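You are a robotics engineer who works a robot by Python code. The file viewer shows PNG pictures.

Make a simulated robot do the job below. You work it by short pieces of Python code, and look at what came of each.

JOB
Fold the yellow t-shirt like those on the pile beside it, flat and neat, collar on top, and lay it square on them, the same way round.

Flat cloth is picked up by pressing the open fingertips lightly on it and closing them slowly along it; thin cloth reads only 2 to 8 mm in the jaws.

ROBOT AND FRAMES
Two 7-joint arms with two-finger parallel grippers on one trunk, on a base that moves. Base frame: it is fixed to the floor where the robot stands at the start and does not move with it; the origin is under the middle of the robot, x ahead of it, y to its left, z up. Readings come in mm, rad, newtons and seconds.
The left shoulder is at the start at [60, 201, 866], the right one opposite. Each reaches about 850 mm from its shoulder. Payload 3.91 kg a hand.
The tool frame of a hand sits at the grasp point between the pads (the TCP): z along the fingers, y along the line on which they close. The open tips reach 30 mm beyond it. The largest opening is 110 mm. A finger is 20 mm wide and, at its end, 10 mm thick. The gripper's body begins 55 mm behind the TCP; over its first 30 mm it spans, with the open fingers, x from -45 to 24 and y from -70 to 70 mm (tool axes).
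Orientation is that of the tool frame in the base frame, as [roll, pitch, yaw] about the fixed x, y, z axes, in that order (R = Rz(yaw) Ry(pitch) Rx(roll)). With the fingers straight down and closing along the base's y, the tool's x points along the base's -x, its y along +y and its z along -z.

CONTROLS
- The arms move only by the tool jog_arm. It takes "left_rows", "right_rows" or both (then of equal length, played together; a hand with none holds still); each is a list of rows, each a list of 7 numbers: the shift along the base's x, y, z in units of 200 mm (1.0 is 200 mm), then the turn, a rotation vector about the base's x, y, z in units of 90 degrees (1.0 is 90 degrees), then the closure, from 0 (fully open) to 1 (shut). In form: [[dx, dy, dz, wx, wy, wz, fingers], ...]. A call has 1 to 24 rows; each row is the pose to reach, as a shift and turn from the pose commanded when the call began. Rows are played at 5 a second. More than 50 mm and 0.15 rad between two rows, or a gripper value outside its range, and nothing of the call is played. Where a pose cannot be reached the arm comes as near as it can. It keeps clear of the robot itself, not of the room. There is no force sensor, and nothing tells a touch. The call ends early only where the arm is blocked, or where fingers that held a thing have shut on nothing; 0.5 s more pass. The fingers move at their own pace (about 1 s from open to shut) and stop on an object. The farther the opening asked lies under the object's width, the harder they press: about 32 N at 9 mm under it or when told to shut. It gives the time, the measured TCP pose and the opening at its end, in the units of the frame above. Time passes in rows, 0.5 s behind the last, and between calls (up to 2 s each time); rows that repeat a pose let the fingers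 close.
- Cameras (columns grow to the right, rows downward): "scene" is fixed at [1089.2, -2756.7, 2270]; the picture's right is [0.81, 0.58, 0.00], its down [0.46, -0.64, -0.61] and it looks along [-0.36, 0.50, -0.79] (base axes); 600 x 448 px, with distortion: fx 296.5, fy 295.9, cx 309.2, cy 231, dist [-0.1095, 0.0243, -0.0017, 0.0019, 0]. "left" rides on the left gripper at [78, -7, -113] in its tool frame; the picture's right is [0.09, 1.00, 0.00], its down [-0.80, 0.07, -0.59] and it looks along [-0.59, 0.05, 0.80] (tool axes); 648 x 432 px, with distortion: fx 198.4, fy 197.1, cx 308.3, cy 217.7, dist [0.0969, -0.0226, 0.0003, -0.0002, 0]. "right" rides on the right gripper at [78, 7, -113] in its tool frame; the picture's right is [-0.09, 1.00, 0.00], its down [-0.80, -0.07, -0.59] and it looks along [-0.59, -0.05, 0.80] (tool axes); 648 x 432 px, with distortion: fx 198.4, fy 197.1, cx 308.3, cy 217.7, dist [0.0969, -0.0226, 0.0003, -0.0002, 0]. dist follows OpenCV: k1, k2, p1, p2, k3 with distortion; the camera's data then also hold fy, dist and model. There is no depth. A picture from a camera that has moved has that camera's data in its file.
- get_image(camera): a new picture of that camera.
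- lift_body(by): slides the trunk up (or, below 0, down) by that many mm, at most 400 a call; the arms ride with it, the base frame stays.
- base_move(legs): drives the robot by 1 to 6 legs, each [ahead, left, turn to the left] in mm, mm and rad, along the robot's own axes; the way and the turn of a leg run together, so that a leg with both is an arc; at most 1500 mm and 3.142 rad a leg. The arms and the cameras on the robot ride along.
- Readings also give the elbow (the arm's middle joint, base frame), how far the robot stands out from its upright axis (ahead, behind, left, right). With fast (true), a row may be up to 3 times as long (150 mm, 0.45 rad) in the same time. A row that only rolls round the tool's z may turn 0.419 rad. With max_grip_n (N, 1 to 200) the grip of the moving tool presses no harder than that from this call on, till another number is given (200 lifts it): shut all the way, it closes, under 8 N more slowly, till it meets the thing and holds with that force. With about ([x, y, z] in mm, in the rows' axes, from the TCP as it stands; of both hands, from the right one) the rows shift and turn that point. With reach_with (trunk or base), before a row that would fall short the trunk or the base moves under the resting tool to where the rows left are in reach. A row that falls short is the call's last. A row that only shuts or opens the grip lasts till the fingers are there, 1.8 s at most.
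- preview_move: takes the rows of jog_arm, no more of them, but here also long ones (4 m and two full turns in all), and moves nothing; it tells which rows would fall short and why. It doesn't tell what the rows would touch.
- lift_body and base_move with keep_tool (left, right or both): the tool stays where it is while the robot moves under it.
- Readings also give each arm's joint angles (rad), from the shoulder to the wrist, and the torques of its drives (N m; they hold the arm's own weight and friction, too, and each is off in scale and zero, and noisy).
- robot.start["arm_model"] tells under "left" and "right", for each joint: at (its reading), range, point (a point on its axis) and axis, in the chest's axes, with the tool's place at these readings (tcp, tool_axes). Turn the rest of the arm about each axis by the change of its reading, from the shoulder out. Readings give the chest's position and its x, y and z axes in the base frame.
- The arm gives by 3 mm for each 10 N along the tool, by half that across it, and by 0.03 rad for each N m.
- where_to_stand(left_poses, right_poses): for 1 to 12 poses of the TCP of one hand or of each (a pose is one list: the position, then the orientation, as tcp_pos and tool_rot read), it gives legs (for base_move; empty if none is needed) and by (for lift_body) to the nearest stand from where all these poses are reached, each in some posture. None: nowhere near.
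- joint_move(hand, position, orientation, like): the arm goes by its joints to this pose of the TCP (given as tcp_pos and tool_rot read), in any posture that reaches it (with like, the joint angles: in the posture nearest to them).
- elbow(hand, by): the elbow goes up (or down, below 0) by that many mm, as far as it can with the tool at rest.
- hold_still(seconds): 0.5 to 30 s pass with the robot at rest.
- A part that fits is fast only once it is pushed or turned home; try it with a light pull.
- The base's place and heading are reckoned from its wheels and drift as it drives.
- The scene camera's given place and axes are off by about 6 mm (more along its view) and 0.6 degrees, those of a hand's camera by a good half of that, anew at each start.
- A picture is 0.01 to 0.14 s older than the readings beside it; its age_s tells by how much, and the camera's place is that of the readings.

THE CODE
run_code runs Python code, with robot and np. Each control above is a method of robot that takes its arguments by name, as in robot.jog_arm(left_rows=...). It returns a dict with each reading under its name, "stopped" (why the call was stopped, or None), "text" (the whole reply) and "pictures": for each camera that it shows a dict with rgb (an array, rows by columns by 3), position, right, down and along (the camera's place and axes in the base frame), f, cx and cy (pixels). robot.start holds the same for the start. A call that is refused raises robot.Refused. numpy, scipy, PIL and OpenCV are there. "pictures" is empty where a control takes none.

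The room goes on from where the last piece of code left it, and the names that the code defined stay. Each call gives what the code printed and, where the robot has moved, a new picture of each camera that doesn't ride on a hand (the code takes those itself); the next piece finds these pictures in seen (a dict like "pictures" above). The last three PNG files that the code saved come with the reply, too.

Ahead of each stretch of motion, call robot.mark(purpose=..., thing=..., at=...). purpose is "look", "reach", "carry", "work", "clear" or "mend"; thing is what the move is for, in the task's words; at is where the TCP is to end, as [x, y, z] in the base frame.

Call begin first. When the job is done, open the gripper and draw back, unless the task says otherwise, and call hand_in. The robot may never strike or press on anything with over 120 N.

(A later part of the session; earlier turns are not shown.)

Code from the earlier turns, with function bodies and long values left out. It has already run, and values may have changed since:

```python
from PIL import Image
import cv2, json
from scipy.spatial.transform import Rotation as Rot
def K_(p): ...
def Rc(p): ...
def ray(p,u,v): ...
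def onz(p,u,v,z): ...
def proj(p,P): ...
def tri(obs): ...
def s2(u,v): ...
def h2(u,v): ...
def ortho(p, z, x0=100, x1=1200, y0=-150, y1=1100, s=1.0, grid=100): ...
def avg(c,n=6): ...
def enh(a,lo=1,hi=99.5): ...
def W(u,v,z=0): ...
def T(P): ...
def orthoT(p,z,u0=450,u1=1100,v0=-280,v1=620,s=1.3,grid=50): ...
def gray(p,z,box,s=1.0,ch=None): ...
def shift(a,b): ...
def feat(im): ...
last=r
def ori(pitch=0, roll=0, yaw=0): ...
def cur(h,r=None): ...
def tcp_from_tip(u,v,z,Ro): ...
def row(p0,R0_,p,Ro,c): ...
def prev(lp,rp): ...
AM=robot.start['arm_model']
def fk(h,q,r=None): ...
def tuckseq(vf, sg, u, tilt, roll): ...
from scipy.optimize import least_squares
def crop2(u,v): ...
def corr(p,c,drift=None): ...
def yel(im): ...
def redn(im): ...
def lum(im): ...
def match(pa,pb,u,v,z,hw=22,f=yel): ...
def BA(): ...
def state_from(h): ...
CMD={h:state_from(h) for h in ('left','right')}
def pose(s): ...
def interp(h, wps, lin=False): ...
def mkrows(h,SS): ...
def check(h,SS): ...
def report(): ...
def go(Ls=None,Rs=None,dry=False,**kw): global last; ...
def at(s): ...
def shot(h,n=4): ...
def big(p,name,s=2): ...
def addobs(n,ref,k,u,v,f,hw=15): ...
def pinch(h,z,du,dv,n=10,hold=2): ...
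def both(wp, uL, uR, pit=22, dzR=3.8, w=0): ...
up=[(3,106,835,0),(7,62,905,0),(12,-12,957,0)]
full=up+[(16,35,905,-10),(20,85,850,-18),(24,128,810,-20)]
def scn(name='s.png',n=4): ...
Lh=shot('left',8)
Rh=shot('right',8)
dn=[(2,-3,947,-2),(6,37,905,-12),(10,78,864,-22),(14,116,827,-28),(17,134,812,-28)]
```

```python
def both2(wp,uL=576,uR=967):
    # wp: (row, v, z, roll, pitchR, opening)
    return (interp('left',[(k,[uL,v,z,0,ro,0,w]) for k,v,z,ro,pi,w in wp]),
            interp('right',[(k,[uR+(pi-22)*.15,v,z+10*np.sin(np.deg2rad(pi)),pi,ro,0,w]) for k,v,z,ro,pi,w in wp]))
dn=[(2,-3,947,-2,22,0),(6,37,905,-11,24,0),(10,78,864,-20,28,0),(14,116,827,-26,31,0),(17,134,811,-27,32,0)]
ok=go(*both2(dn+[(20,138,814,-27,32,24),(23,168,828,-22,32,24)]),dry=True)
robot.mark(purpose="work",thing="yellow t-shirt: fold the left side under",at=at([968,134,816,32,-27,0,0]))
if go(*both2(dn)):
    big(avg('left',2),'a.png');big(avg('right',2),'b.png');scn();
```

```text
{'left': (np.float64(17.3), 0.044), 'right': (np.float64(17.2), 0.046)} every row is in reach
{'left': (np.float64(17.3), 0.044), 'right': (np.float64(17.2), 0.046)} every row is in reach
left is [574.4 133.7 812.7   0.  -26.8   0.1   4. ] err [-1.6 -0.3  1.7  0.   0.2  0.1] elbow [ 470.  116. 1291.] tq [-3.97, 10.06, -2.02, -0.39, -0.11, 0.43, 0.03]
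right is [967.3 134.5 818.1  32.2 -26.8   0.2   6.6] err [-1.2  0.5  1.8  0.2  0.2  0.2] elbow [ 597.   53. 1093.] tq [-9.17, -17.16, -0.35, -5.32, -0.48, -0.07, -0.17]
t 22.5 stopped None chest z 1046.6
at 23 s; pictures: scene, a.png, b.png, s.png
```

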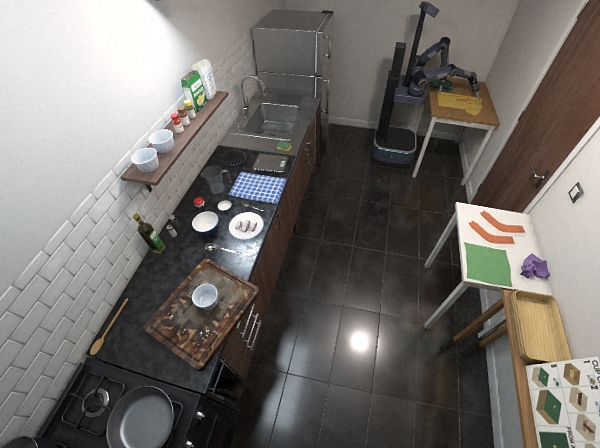

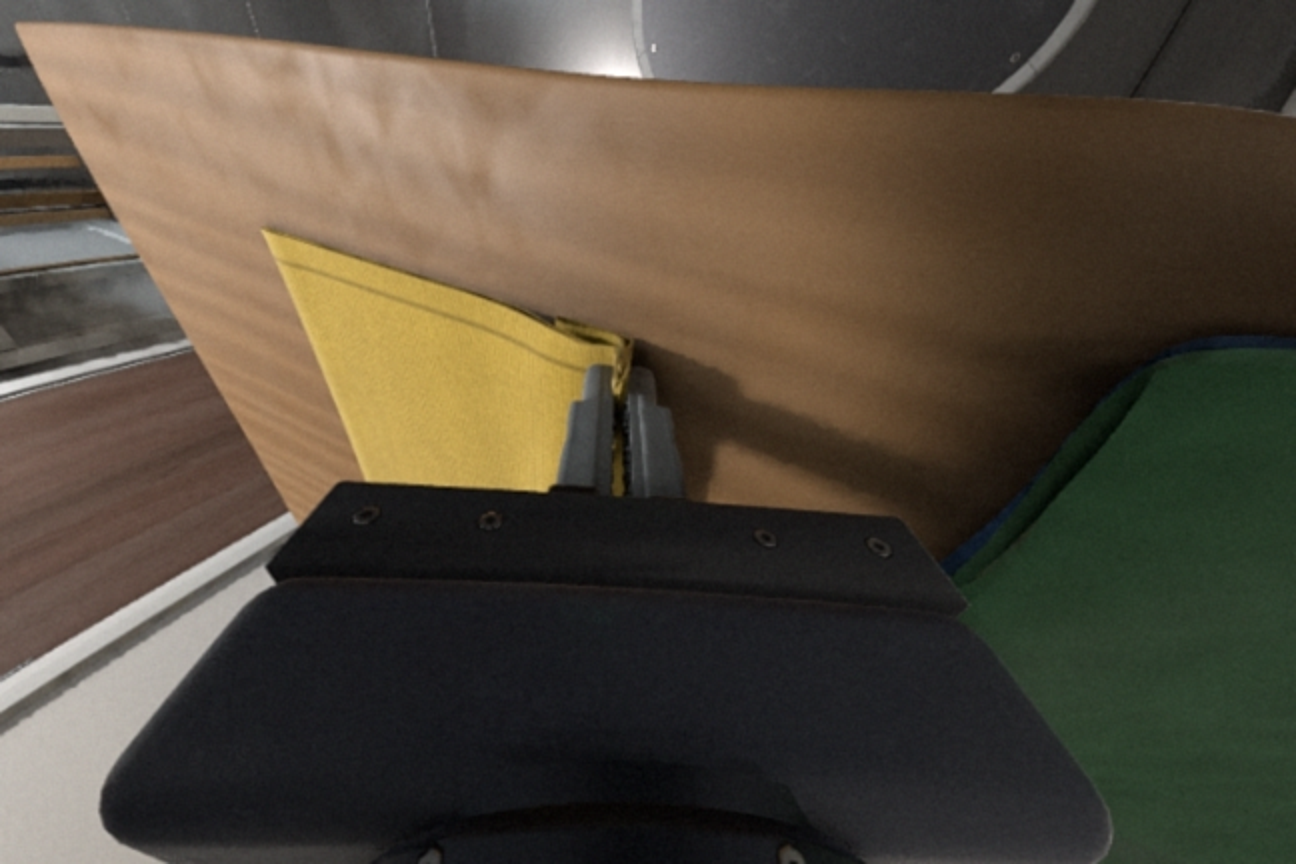

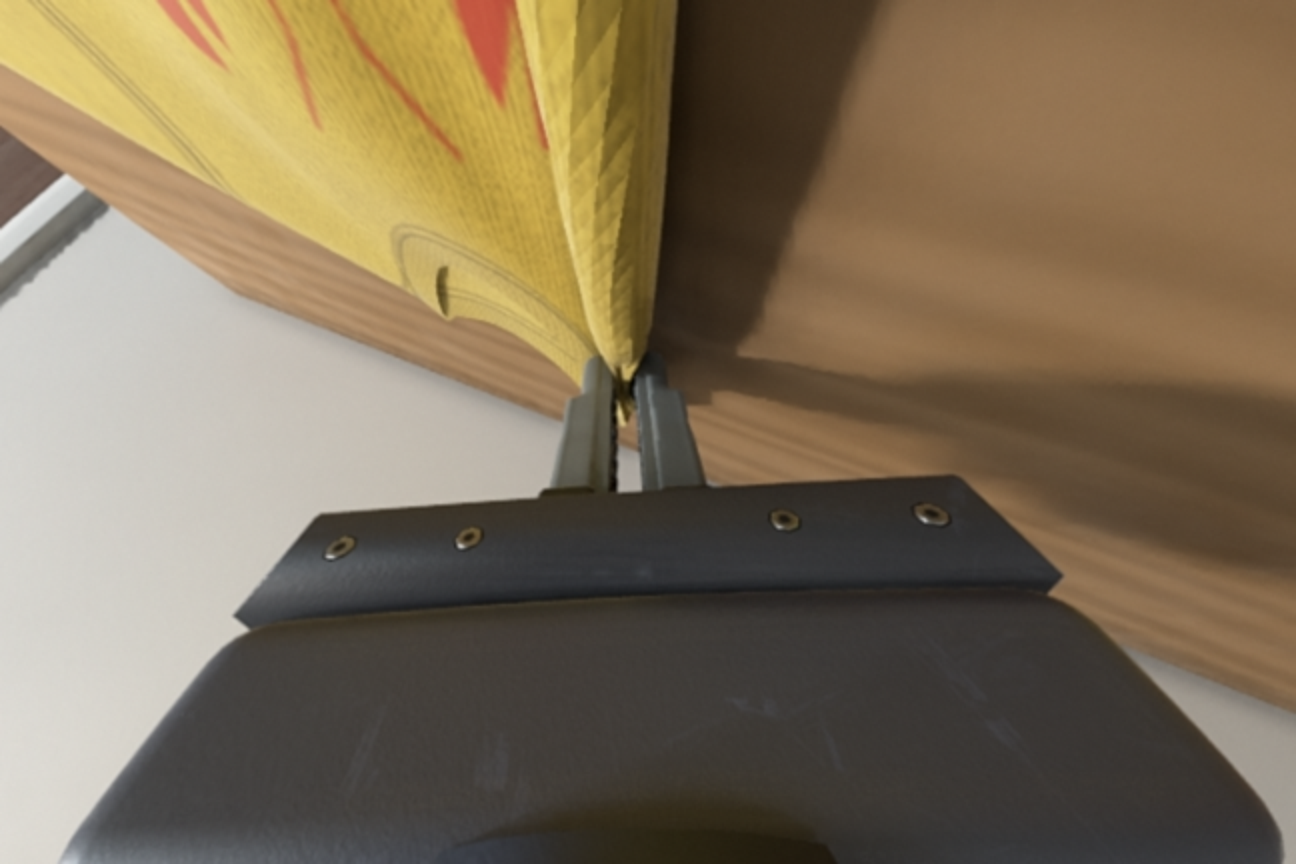

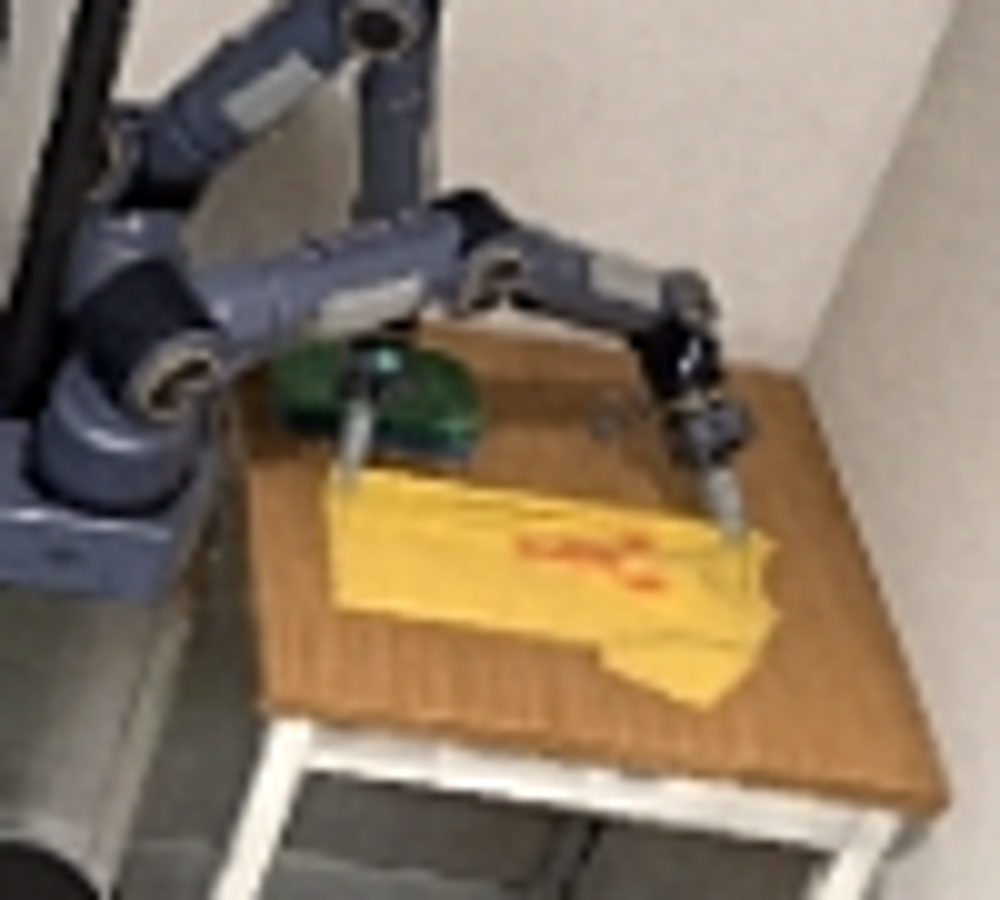

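```python
Ls=interp('left',[(2,[576,135,812,0,-27,0,22]),(4,[576,140,814,0,-27,0,24]),(7,[576,168,828,0,-22,0,26]),(10,[580,160,890,0,-12,0,45]),(16,[600,70,990,0,0,0,62])])
Rs=interp('right',[(2,[968.5,135,817,32,-27,0,22]),(4,[968.5,140,819,32,-27,0,24]),(7,[968,168,833,31,-22,0,26]),(10,[955,155,895,26,-12,0,45]),(16,[915,40,990,10,0,0,62])])
robot.mark(purpose="clear",thing="yellow t-shirt",at=at(Rs[-1]))
if go(Ls,Rs):
    L4,R4=shot('left'),shot('right')
    def mosaic(Lp,Rp,z,split,box=(480,1060,-260,320),s=1.9):
        a=orthoT(Lp,z,*box,s=s,grid=20);b=orthoT(Rp,z,*box,s=s,grid=20);k=int((box[1]-split)*s); a[:k]=b[:k]; return Image.fromarray(a)
    mosaic(L4,R4,802,820).save('a.png'); big(R4,'b.png'); scn();
```

```text
{'left': (np.float64(31.5), 0.065), 'right': (np.float64(35.7), 0.076)} every row is in reach
left is [594.9  88.3 976.2  -0.   -1.5  -0.1  60.9] err [ -5.1  18.3 -13.8  -0.   -1.5  -0.1] elbow [ 294.   63. 1299.] tq [-2.16, 9.75, -4.86, -2.54, 0.02, -0.07, -0.09]
right is [915.7  47.2 987.   10.8  -0.4   0.2  61.2] err [ 0.7  7.2 -3.   0.8 -0.4  0.2] elbow [ 591.  -92. 1229.] tq [-9.25, -15.04, 2.2, -4.79, 0.19, 0.08, -0.16]
t 32.0 stopped None chest z 1045.4
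at 32 s; pictures: scene, a.png, b.png, s.png
```

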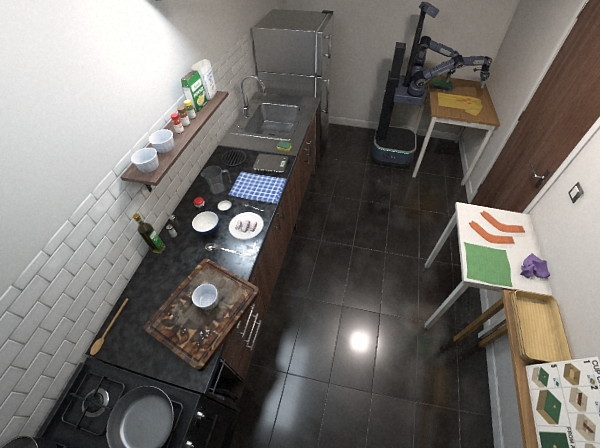

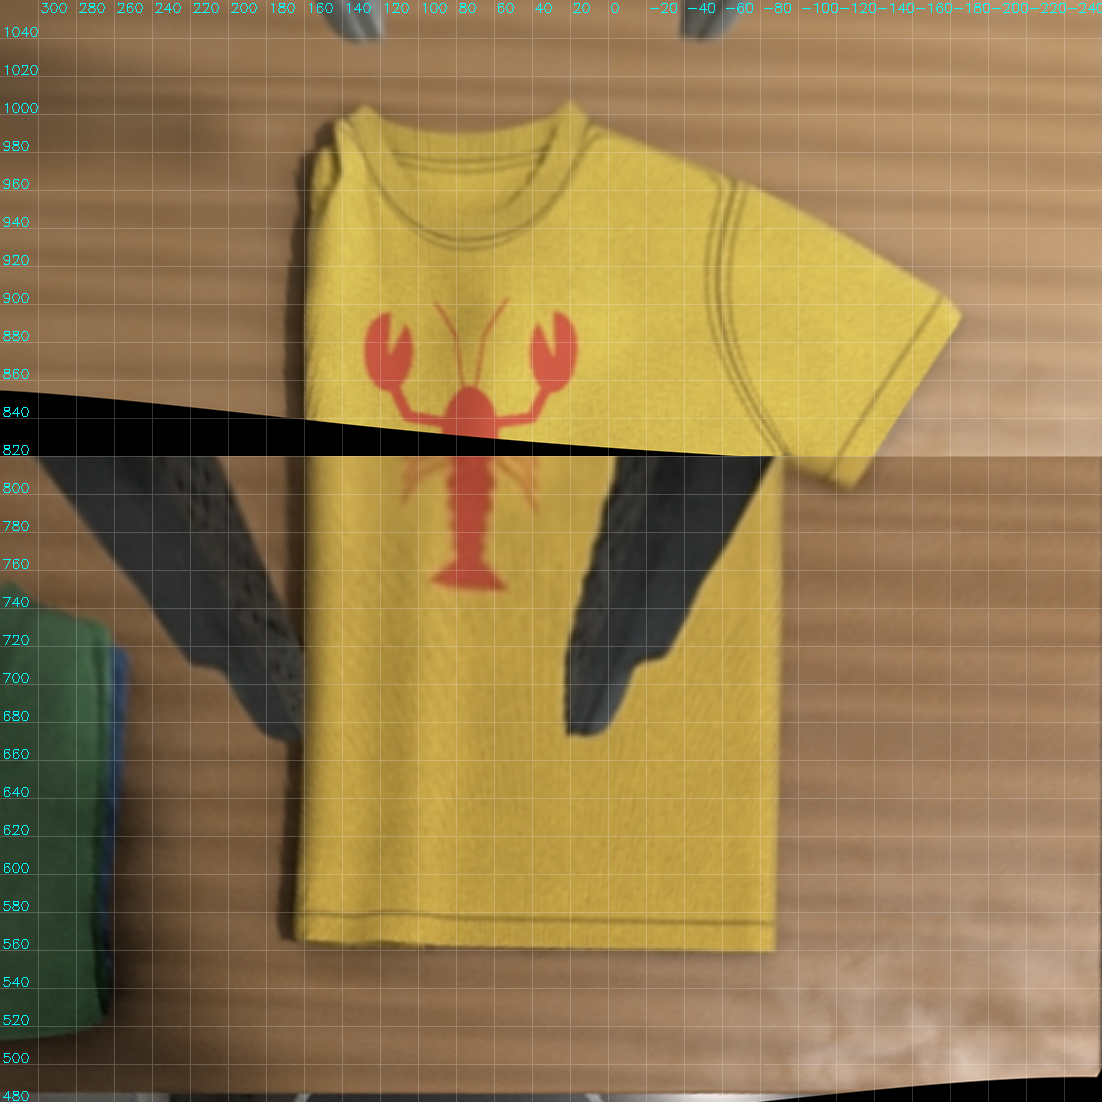

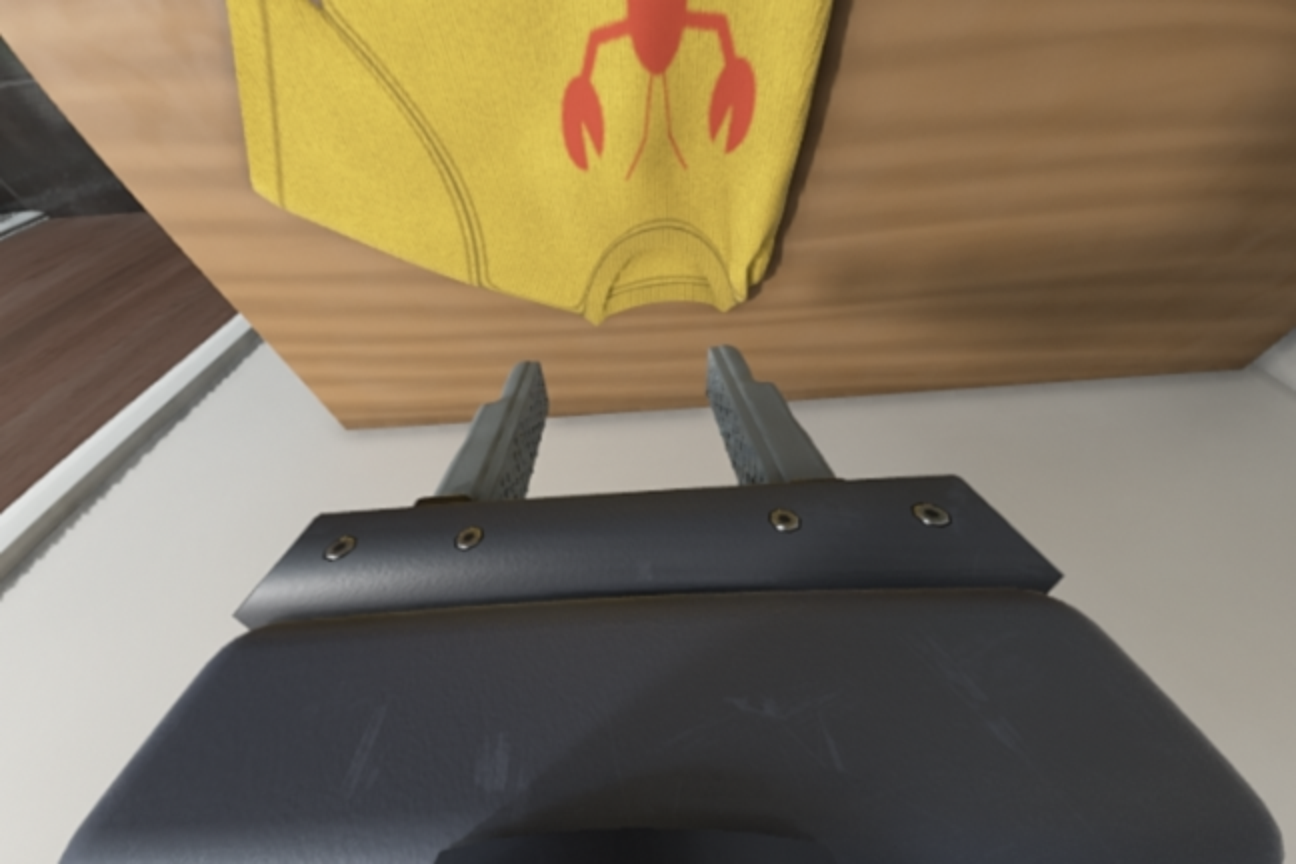

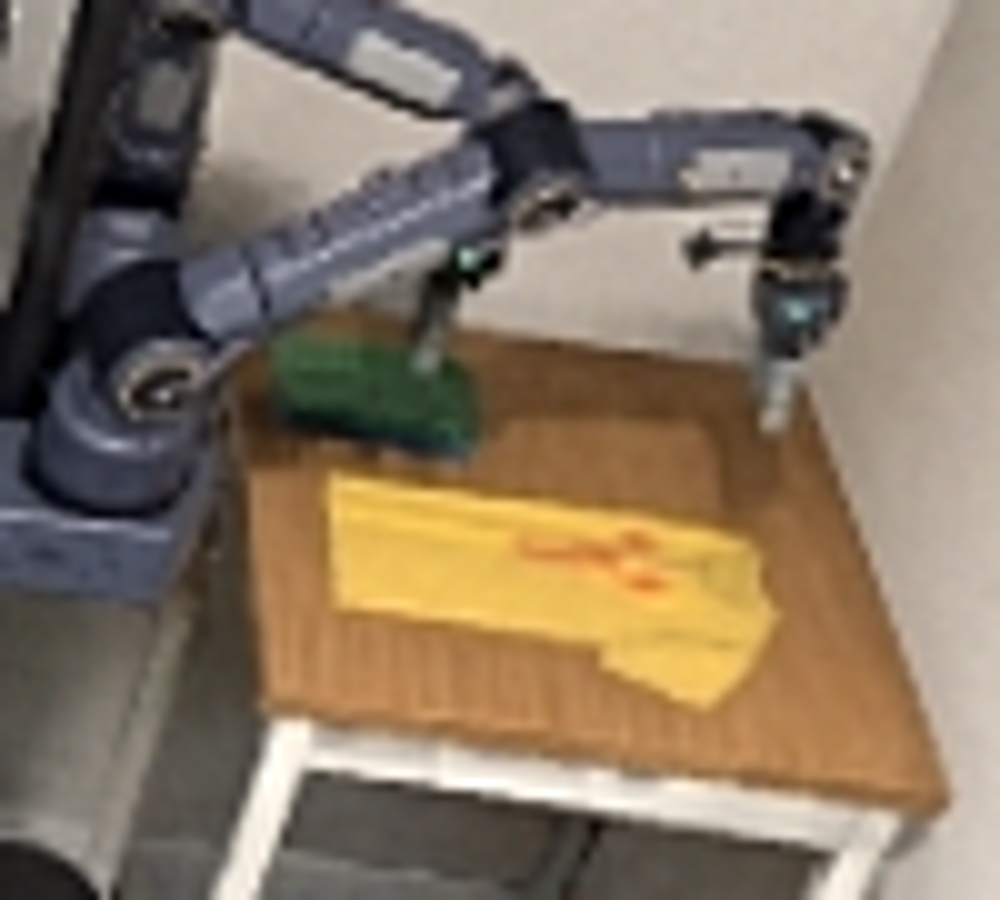

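```python
print(last['text'])
g=robot.get_image(camera='left'); print(g['text'][:1500])
for h in ('left','right'):
    P,A=fk(h,last[h+'_joint angles']); print(np.array([T(p) for p in P]).round())
```

```text
t: 32.0
left_tcp_pos: [514.4, 311.8, 1006.2]
left_tool_rot: [-3.115, 0.0, -2.747]
left_opening: 60.9
left_joint angles: [1.522, -1.072, 1.658, 1.897, 0.785, 1.288, -0.117]
left_joint torques: [-2.16, 9.75, -4.86, -2.54, 0.02, -0.07, -0.09]
left_elbow: [247.0, 172.0, 1299.0]
left hand out of reach, approached as far as the arm can: row 15 (row 15: the arm would meet the robot's body; short by 18.0 mm and 0.017 rad)
right_tcp_pos: [821.3, 394.9, 1016.5]
right_tool_rot: [-3.135, 0.188, -2.74]
right_opening: 61.2
right_joint angles: [-0.298, 1.068, 0.218, 0.703, -0.602, 1.374, 0.476]
right_joint torques: [-9.25, -15.04, 2.2, -4.79, 0.19, 0.08, -0.16]
right_elbow: [581.0, 142.9, 1229.0]
left joints allow a turn about the tool's z of: [0.349, 0.0]
right joints allow a turn about the tool's z of: [2.618, -3.491]
trunk travel left (down, up): [-490.0, 100.0]
robot x, y, heading: [196.3, 171.9, 0.387]
stands out: [690.0, 290.0, 290.0, 290.0]
chest position: [199.0, 175.0, 1045.4]
chest axes: [[0.9246, 0.3808, -0.002], [-0.3808, 0.9246, 0.0004], [0.002, 0.0004, 1.0]]
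taken
[[ 311.  230.  895.]
 [ 311.  285. 1046.]
 [ 307.  218. 1122.]
 [ 296.   62. 1299.]
 [ 391.   72. 1271.]
 [ 594.   94. 1212.]
 [ 594.   92. 1142.]
 [ 594.   88. 1007.]]
[[ 309.  -62.  894.]
 [ 309. -118. 1045.]
 [ 394. -111. 1100.]
 [ 592.  -94. 1228.]
 [ 681.  -48. 1225.]
 [ 870.   48. 1218.]
 [ 884.   47. 1150.]
 [ 909.   47. 1017.]]
at 32 s; pictures: none, as the robot has not moved
```

```python
print(Ls[13:].round(1),Rs[13:].round(1))
CMD['right']=Rs[14].copy()
s=state_from('left'); s[:3]-=[-1.3,-.7,1.6]; s[6]=Ls[14][6]; CMD['left']=s
Lg=[965,-22,851,25,0,0,62]; Rg=[579,-20,847,0,0,0,62]
Ls=interp('left',[(5,[700,140,975,5,0,0,62]),(11,[880,110,940,18,0,0,62]),(17,Lg)])
Rs=interp('right',[(5,[850,-90,975,6,0,0,62]),(11,[660,-110,930,1,0,0,62]),(17,Rg)])
go(Ls,Rs,dry=True)
# the whole second tuck, in long rows
def longprev(Lw,Rw):
    print(robot.preview_move(left_rows=mkrows('left',Lw),right_rows=mkrows('right',Rw))['text'])
tk=[(-22,799,0,25),(6,799,0,25),(16,830,0,25),(64,892,0,25),(154,947,0,25),(110,905,11,27),(68,864,20,31),(28,827,26,35),(9,812,27,36),(-25,828,22,36),(-20,890,10,30)]
Lw=[Ls[i] for i in (2,4,7,10,13,16)]+[[965,v,z+4,pi,ro,0,0] for v,z,ro,pi in tk]
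Rw=[Rs[i] for i in (2,4,7,10,13,16)]+[[579,v,z,0,ro,0,0] for v,z,ro,pi in tk]
longprev(np.array(Lw,float),np.array(Rw,float))
```

```text
[[595.6  91.5 972.4   0.   -2.    0.   59.4]
 [598.8  76.1 985.2   0.   -0.5   0.   61.3]
 [600.   70.  990.    0.    0.    0.   62. ]] [[923.1  66.9 973.5  13.3  -2.    0.   59.4]
 [917.3  47.6 985.5  10.9  -0.5   0.   61.3]
 [915.   40.  990.   10.    0.    0.   62. ]]
{'left': (np.float64(40.7), 0.044), 'right': (np.float64(42.1), 0.023)} left hand would fall short: row 14, 15, 16, 17 (row 14: joint 1, 2 at its end (1 is at the shoulder); short by 32.0 mm and 0.017 rad; no clear posture reaches the last pose from here; it does with the base 100.0 mm ahead and 0.0 to the left; it does with the tool turned by [0.105, -0.244, 0.0] rad about the base axes; with reach_with the robot looks for a place from which the rows are in reach)
left hand would fall short: row 5, 6, 7, 8, 9, 10, 11, 12, 13, 14, 15, 16, 17 (row 5: joint 1, 2 at its end (1 is at the shoulder); short by 30.0 mm and 0.017 rad; another posture of the arm reaches the last pose; with reach_with the robot looks for a place from which the rows are in reach)
right hand would fall short: row 10, 11, 12, 13 (row 10: the arm would meet the other arm; short by 68.0 mm and 0.0 rad; another posture of the arm reaches the last pose; with reach_with the robot looks for a place from which the rows are in reach)
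at 32 s; pictures: scene
```

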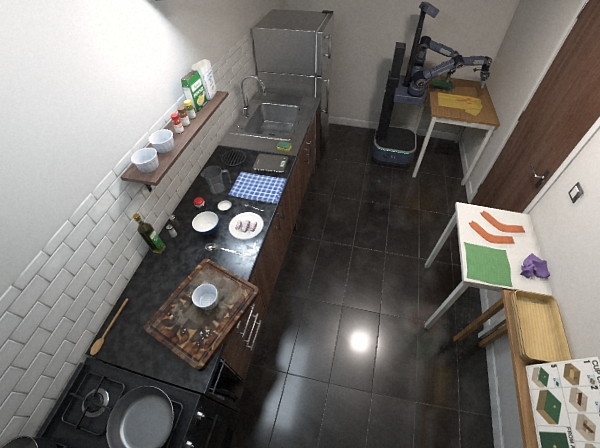

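```python
def ik(h,s,q0,wq=.02):
    p,Ro=pose(np.array(s,float)); rg=np.array(AM[h]['range'])
    def f(q):
        P,A=fk(h,q); return np.r_[(P[-1]-p)/10,(Rot.from_matrix(A)*Ro.inv()).as_rotvec()*20,wq*(q-q0)]
    return least_squares(f,np.clip(q0,rg[:,0]+.01,rg[:,1]-.01),bounds=(rg[:,0],rg[:,1])).x
qc=np.array(last['left_joint angles'])
for tgt in ([790,170,985,10,0,0,62],[740,190,1000,5,0,0,62]):
  for q0 in ([0.2,.8,0,1.2,.3,1.5,-.3],[-.3,.9,-.3,1.2,0,1.5,-.3],[.6,.7,.6,1.2,0,1.5,-.3]):
    q=ik('left',tgt,np.array(q0)); print(q.round(2))
    for a in np.linspace(0,1,6):
        P,A=fk('left',qc+(q-qc)*a); print('   elbow',T(P[3]).round(),'wrist',T(P[5]).round(),'tcp',T(P[-1]).round())
```

```text
[-0.53  0.63 -0.25  1.46 -0.28  1.02  0.44]
   elbow [ 296.   62. 1299.] wrist [ 594.   94. 1212.] tcp [ 594.   88. 1007.]
   elbow [ 211.  181. 1352.] wrist [ 522.  157. 1363.] tcp [ 593.  108. 1178.]
   elbow [ 214.  314. 1368.] wrist [ 519.  270. 1415.] tcp [ 610.  182. 1254.]
   elbow [ 296.  396. 1365.] wrist [ 600.  329. 1381.] tcp [ 677.  227. 1220.]
   elbow [ 408.  385. 1354.] wrist [ 699.  285. 1301.] tcp [ 746.  210. 1116.]
   elbow [ 484.  283. 1336.] wrist [ 749.  170. 1216.] tcp [ 785.  170. 1015.]
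[-0.68  0.67 -0.5   1.46 -0.09  1.    0.31]
   elbow [ 296.   62. 1299.] wrist [ 594.   94. 1212.] tcp [ 594.   88. 1007.]
   elbow [ 206.  187. 1351.] wrist [ 516.  168. 1371.] tcp [ 593.  108. 1190.]
   elbow [ 212.  324. 1367.] wrist [ 519.  291. 1415.] tcp [ 613.  187. 1265.]
   elbow [ 303.  399. 1364.] wrist [ 611.  346. 1369.] tcp [ 685.  228. 1218.]
   elbow [ 416.  370. 1356.] wrist [ 709.  290. 1286.] tcp [ 750.  205. 1104.]
   elbow [ 474.  250. 1340.] wrist [ 749.  170. 1216.] tcp [ 785.  170. 1015.]
[-0.12  0.65  0.36  1.46 -0.68  1.14  0.7 ]
   elbow [ 296.   62. 1299.] wrist [ 594.   94. 1212.] tcp [ 594.   88. 1007.]
   elbow [ 228.  175. 1354.] wrist [ 538.  140. 1344.] tcp [ 591.  110. 1149.]
   elbow [ 229.  302. 1373.] wrist [ 531.  229. 1403.] tcp [ 607.  173. 1221.]
   elbow [ 300.  394. 1366.] wrist [ 593.  289. 1390.] tcp [ 664.  223. 1209.]
   elbow [ 411.  414. 1342.] wrist [ 686.  269. 1320.] tcp [ 735.  219. 1128.]
   elbow [ 514.  353. 1308.] wrist [ 749.  170. 1216.] tcp [ 785.  170. 1015.]
[-0.45  0.51 -0.14  1.57 -0.33  1.12  0.47]
   elbow [ 296.   62. 1299.] wrist [ 594.   94. 1212.] tcp [ 594.   88. 1007.]
   elbow [ 211.  173. 1348.] wrist [ 522.  150. 1353.] tcp [ 586.  109. 1162.]
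   elbow [ 204.  300. 1366.] wrist [ 510.  251. 1406.] tcp [ 592.  175. 1235.]
   elbow [ 272.  387. 1366.] wrist [ 575.  313. 1383.] tcp [ 642.  223. 1212.]
   elbow [ 376.  395. 1359.] wrist [ 665.  286. 1315.] tcp [ 700.  218. 1125.]
   elbow [ 459.  318. 1348.] wrist [ 719.  190. 1234.] tcp [ 737.  190. 1030.]
[-0.68  0.54 -0.46  1.57 -0.14  1.09  0.33]
   elbow [ 296.   62. 1299.] wrist [ 594.   94. 1212.] tcp [ 594.   88. 1007.]
   elbow [ 203.  179. 1348.] wrist [ 514.  161. 1363.] tcp [ 585.  109. 1178.]
   elbow [ 199.  312. 1364.] wrist [ 506.  277. 1410.] tcp [ 593.  182. 1250.]
   elbow [ 278.  394. 1364.] wrist [ 584.  335. 1373.] tcp [ 649.  225. 1213.]
   elbow [ 383.  381. 1362.] wrist [ 676.  294. 1299.] tcp [ 706.  213. 1113.]
   elbow [ 447.  280. 1356.] wrist [ 719.  190. 1234.] tcp [ 737.  190. 1030.]
[-0.04  0.54  0.45  1.57 -0.62  1.22  0.69]
   elbow [ 296.   62. 1299.] wrist [ 594.   94. 1212.] tcp [ 594.   88. 1007.]
   elbow [ 229.  168. 1352.] wrist [ 539.  136. 1333.] tcp [ 585.  109. 1135.]
   elbow [ 224.  288. 1372.] wrist [ 527.  216. 1391.] tcp [ 591.  167. 1202.]
   elbow [ 282.  382. 1368.] wrist [ 575.  275. 1384.] tcp [ 633.  216. 1196.]
   elbow [ 382.  416. 1349.] wrist [ 656.  268. 1326.] tcp [ 692.  224. 1129.]
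   elbow [ 485.  377. 1321.] wrist [ 719.  190. 1234.] tcp [ 737.  190. 1030.]
at 32 s; pictures: none, as the robot has not moved
```

```python
tgt=np.array([790,175,985,10,0,0,62.]); p,Ro=pose(tgt)
robot.mark(purpose="reach",thing="yellow t-shirt, right side at the shoulder",at=at(tgt))
try:
    last=robot.joint_move(hand='left',position=[float(x) for x in p],orientation=[float(x) for x in Ro.as_euler('xyz')],like=[-0.12,0.65,0.36,1.46,-0.68,1.14,0.7])
    print(last['text']); CMD['left']=tgt; report()
    Ls=interp('left',[(6,[890,115,950,18,0,0,62]),(14,Lg)])
    Rs=interp('right',[(4,[850,-60,975,6,0,0,62]),(9,[690,-90,930,1,0,0,62]),(14,Rg)])
    go(Ls,Rs,dry=True)
    Lw=[Ls[i] for i in (1,3,5,8,11,13)]+[[965,v,z+4,pi,ro,0,0] for v,z,ro,pi in tk]
    Rw=[Rs[i] for i in (1,3,5,8,11,13)]+[[579,v,z,0,ro,0,0] for v,z,ro,pi in tk]
    longprev(np.array(Lw,float),np.array(Rw,float))
    L5=shot('left'); Image.fromarray(orthoT(L5,804,660,1060,-220,320,s=2.2,grid=20)).save('a.png')
except robot.Refused as e: print(e)
```

```text
t: 36.3
left_tcp_pos: [656.5, 464.3, 1014.4]
left_tool_rot: [-3.142, 0.175, -2.745]
left_opening: 60.9
left_joint angles: [-0.103, 0.637, 0.38, 1.475, -0.688, 1.14, 0.707]
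left_joint torques: [-4.59, -11.72, 4.57, -3.53, -0.09, -0.09, -0.09]
left_elbow: [333.0, 528.0, 1308.0]
right_tcp_pos: [821.1, 395.6, 1016.6]
right_tool_rot: [-3.133, 0.19, -2.74]
right_opening: 61.2
right_joint angles: [-0.298, 1.065, 0.216, 0.709, -0.602, 1.37, 0.478]
right_joint torques: [-8.49, -15.41, 2.73, -4.77, 0.18, 0.02, -0.28]
right_elbow: [581.0, 143.0, 1230.0]
trunk travel left (down, up): [-490.0, 100.0]
robot x, y, heading: [196.4, 171.9, 0.387]
stands out: [700.0, 290.0, 350.0, 290.0]
chest position: [199.4, 175.9, 1045.8]
chest axes: [[0.9247, 0.3808, -0.0026], [-0.3808, 0.9247, -0.0003], [0.0023, 0.0013, 1.0]]
left is [790.  175.  984.9  10.    0.    0.   60.9] err [ 0.   0.  -0.1  0.   0.   0. ] elbow [ 511.  359. 1308.] tq [-4.59, -11.72, 4.57, -3.53, -0.09, -0.09, -0.09]
right is [915.8  47.9 987.1  10.9  -0.5   0.2  61.2] err [-1.4  0.3  1.7 -0.   0.   0.2] elbow [ 591.  -92. 1230.] tq [-8.49, -15.41, 2.73, -4.77, 0.18, 0.02, -0.28]
t 36.3 stopped None chest z 1045.8
{'left': (np.float64(30.7), 0.031), 'right': (np.float64(42.2), 0.028)} every row is in reach
every row is in reach
at 36 s; pictures: scene, a.png
```

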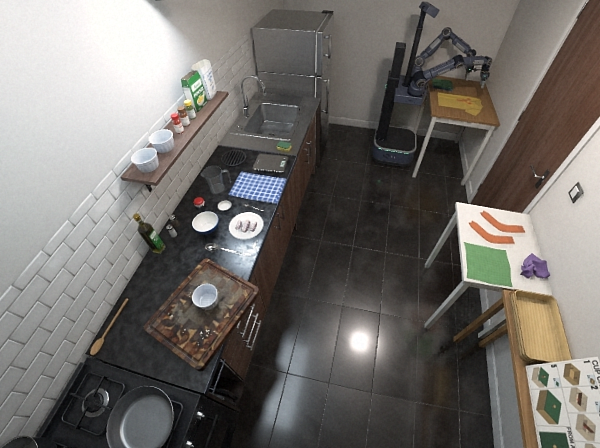

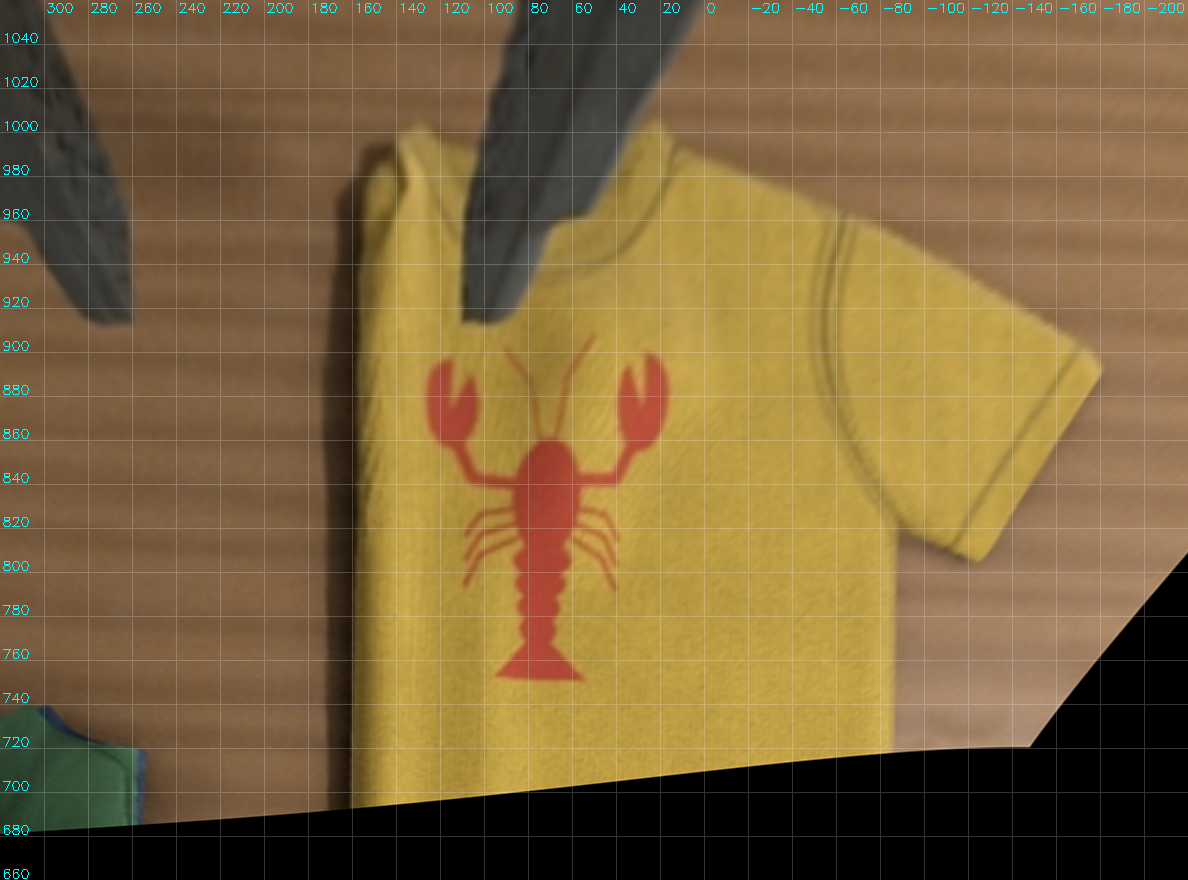

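```python
def sweep(pa,pb,box,zs,f=None,sig=5,s=1.0):
    best=None;sc=[]
    for z in zs:
        I=[]
        for p in (pa,pb):
            im=orthoT(p,z,*box,s=s,grid=0); a=np.log(lum(im)+10) if f is None else f(im)
            a=cv2.GaussianBlur(a,(0,0),1*s)-cv2.GaussianBlur(a,(0,0),4*s); I.append(a)
        G=lambda x:cv2.GaussianBlur(x,(0,0),sig*s)
        sc.append(G(I[0]*I[1])/np.sqrt(G(I[0]**2)*G(I[1]**2)+1e-12))
    sc=np.array(sc); return np.array(zs)[sc.argmax(0)],sc.max(0)
def hprint(pa,pb,box,zs,step=20,th=.6,**k):
    Z,C=sweep(pa,pb,box,zs,**k)
    print('     '+' '.join(f'{box[3]-j:4d}' for j in range(step//2,Z.shape[1],step)))
    for i in range(step//2,Z.shape[0],step):
        print(f'{box[1]-i:4d} '+' '.join((f'{Z[i,j]:4.0f}' if C[i,j]>th else '   .') for j in range(step//2,Z.shape[1],step)))
hprint(L5,R4,(830,1010,-130,180),np.arange(792,840,1.),step=15)
hprint(L5,L4,(700,850,-130,180),np.arange(792,840,1.),step=15)
```

```text
173  158  143  128  113   98   83   68   53   38   23    8   -7  -22  -37  -52  -67  -82  -97 -112 -127
1003  801  803    .    .  802    .    .    .    .    .  802  801  802  801  800  800  800  799  799  800  799
 988  792  833  813    .    .    .    .    .    .    .  793  792  802  802  802  801  801  800  800  800  797
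 973  795  803  814  815    .    .    .    .    .    .  792  795  803  802  803  803  802  801  801  801  800
 958  795  805  810  808    .    .    .    .    .    .  793  801    .    .  804  797  797  801  801  800  801
 943  796  804  810  807    .    .    .    .    .  809  803    .    .    .    .  796  797  802  800  800  801
 928  795  804  805    .    .    .    .    .  812  818    .    .    .    .  801  797  797    .    .  802  800
 913  798  806  805    .  835    .    .    .    .    .    .    .  802    .    .  797  798    .    .    .    .
 898  797  807  809  807  804    .  807  806  798  811  810  807    .    .    .  798  799    .    .    .    .
 883  795  807  809  806  803  804  808  810  809  809  808  806    .    .    .  799  800    .    .    .    .
 868  796  807  807  808  806  803  809  810  810  808  802  801    .    .    .  800  800  799    .    .    .
 853    .  808    .    .  806  806  806  813  811  803  806  800    .    .    .  801  799  800    .    .    .
 838    .    .    .    .    .  826    .  812  812  808  803    .    .    .    .  799  800  800  799    .  799
      173  158  143  128  113   98   83   68   53   38   23    8   -7  -22  -37  -52  -67  -82  -97 -112 -127
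 843    .    .    .    .    .    .    .    .    .  792    .    .    .    .    .    .    .    .    .    .    .
 828  793    .    .    .    .    .    .    .    .    .    .    .    .    .    .    .    .    .    .    .    .
 813  794  803  797    .    .  802  801  803  803  800    .    .    .    .    .    .    .    .  793  796  797
 798  796  802  801  804  803  802  800  800  800  798    .    .    .    .    .    .    .    .  792  795  793
 783  795  801  811  821    .  801  799  798  797    .    .    .    .    .    .    .    .    .  792  796  795
 768  796  801  804  824  803  802  799  798  799    .    .    .    .    .    .    .    .  796  792  792  792
 753  794  801  797    .    .  803  801  800  799    .    .    .    .    .    .    .    .  795  792    .  795
 738    .  801  810    .    .  803  801  799  798    .    .    .    .    .    .    .    .    .    .    .    .
 723    .  799  802  805  804    .    .    .    .    .    .    .    .    .    .    .    .    .  826  826  792
 708    .    .  809  806  805  805    .    .    .    .    .    .    .    .    .    .    .    .    .    .    .
at 36 s; pictures: none, as the robot has not moved
```

```python
Lg=[962,-20.5,802.5,25,0,0,62]; Rg=[580,-19.5,798,0,0,0,62]
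def upz(s,dz,du=0,dv=0): s=list(s); s[2]+=dz; s[0]+=du; s[1]+=dv; return s
Ls=interp('left',[(6,[890,115,950,18,0,0,62]),(13,upz(Lg,48,-2,4)),(16,upz(Lg,9)),(19,Lg)])
Rs=interp('right',[(4,[850,-60,975,6,0,0,62]),(9,[690,-85,925,1,0,0,62]),(13,upz(Rg,48,6,-4)),(16,upz(Rg,9)),(19,Rg)])
robot.mark(purpose="reach",thing="yellow t-shirt, right side at shoulder and hem",at=at(Lg))
if go(Ls,Rs):
    big(avg('left',2),'a.png');big(avg('right',2),'b.png'); print(last['left_joint angles'],last['right_joint angles'])
    Lw=[[962,v,z+4,pi,ro,0,0] for v,z,ro,pi in tk]; Rw=[[580,v,z,0,ro,0,0] for v,z,ro,pi in tk]
    longprev(np.array(Lw,float),np.array(Rw,float))
```

```text
{'left': (np.float64(31.1), 0.031), 'right': (np.float64(44.1), 0.028)} every row is in reach
left is [962.2 -21.6 806.1  25.2  -0.1   0.3  60.9] err [ 0.2 -1.1  3.6  0.2 -0.1  0.3] elbow [ 618.  159. 1100.] tq [-5.59, -13.94, 1.29, -2.5, -0.08, -0.28, 0.06]
right is [578.4 -20.2 802.5   0.2  -0.    0.1  61.2] err [-1.6 -0.7  4.5  0.2 -0.   0.1] elbow [ 512. -150. 1314.] tq [-5.67, -6.14, 1.76, -0.61, 0.39, -0.15, -0.1]
t 40.3 stopped None chest z 1046.3
[-0.415, 1.548, 0.208, 0.487, -0.857, 0.972, 0.777] [-0.29, 0.682, 0.04, 2.238, -0.853, 0.487, 1.127]
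every row is in reach
at 40 s; pictures: scene, a.png, b.png
```

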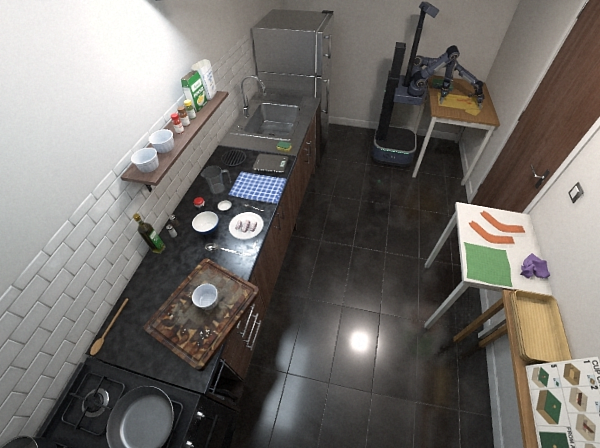

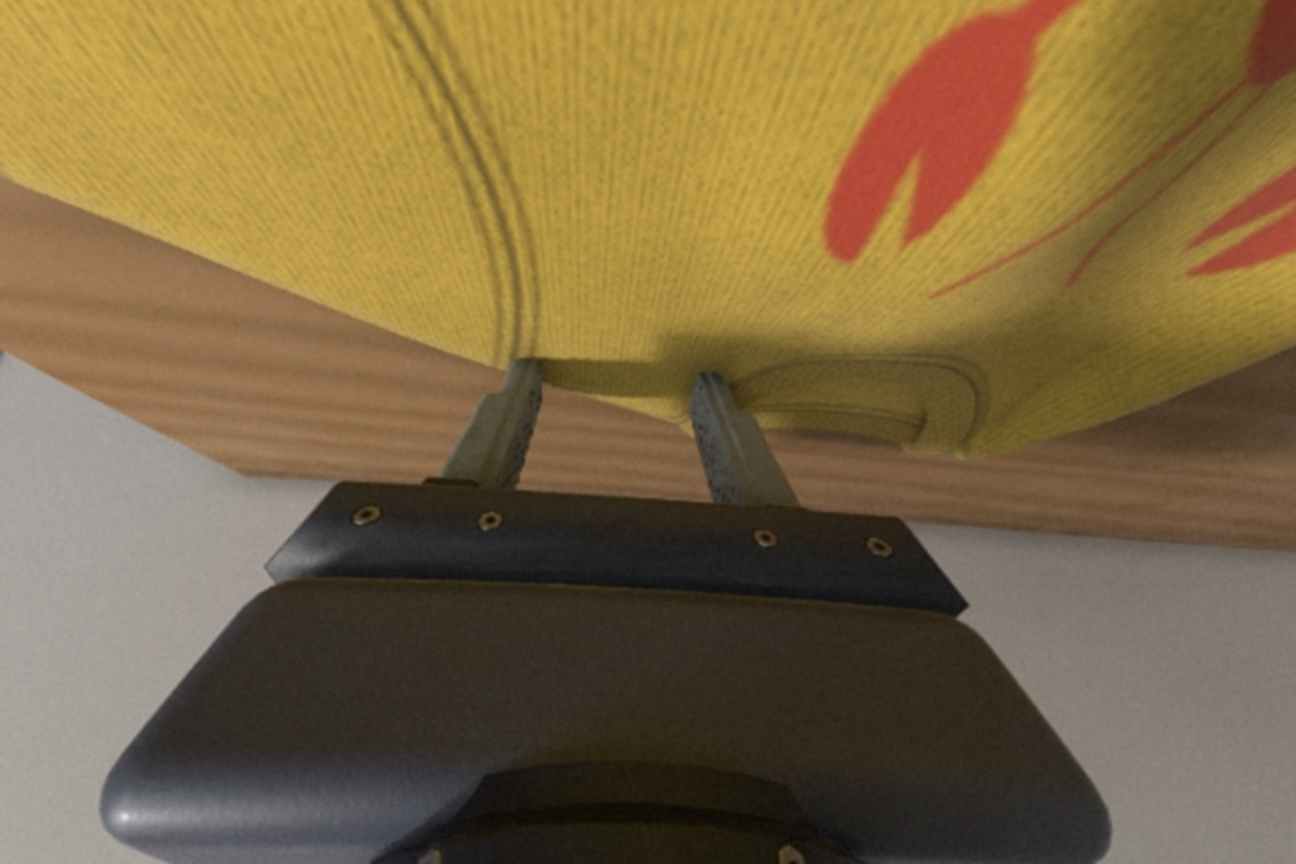

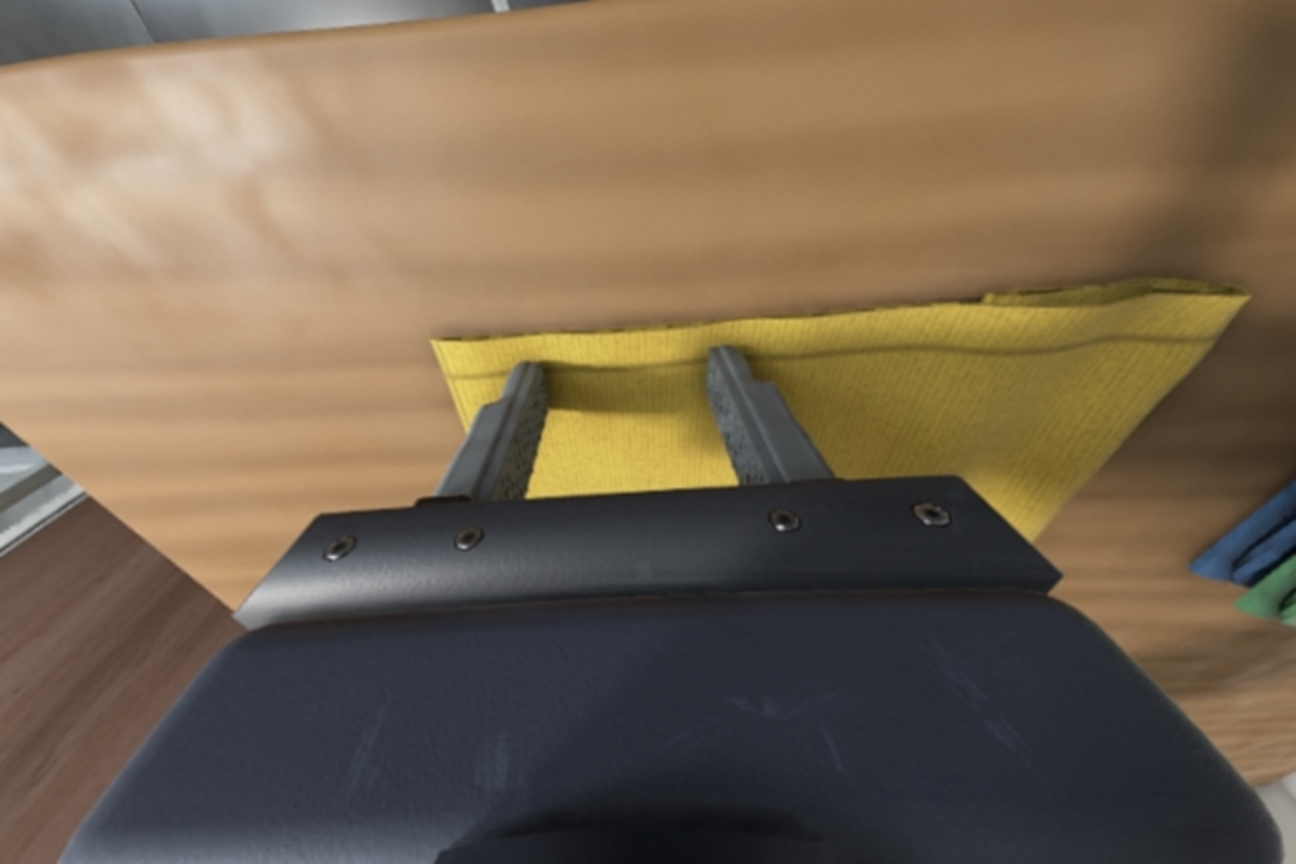

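```python
robot.mark(purpose="work",thing="yellow t-shirt: pinch the right fold line",at=at([962,6.5,802,25,0,0,0]))
if go(pinch('left',802.2,0,27),pinch('right',798,0,27)):
    big(avg('left',2),'a.png');big(avg('right',2),'b.png')
```

```text
{'left': (np.float64(2.9), 0.0), 'right': (np.float64(2.9), 0.0)} every row is in reach
left is [962.6   4.  806.1  25.5  -0.3  -0.3   6.6] err [ 0.6 -2.5  3.9  0.5 -0.3 -0.3] elbow [ 625.  186. 1119.] tq [-4.45, -14.28, 1.22, -2.26, -0.23, 0.28, -0.06]
right is [578.8   6.8 802.5   0.1  -0.2   0.    4.2] err [-1.2 -0.7  4.5  0.1 -0.2  0. ] elbow [ 519. -131. 1311.] tq [-5.67, -6.53, 2.29, -1.07, 0.5, -0.31, -0.23]
t 47.7 stopped None chest z 1047.0
at 48 s; pictures: scene, a.png, b.png
```

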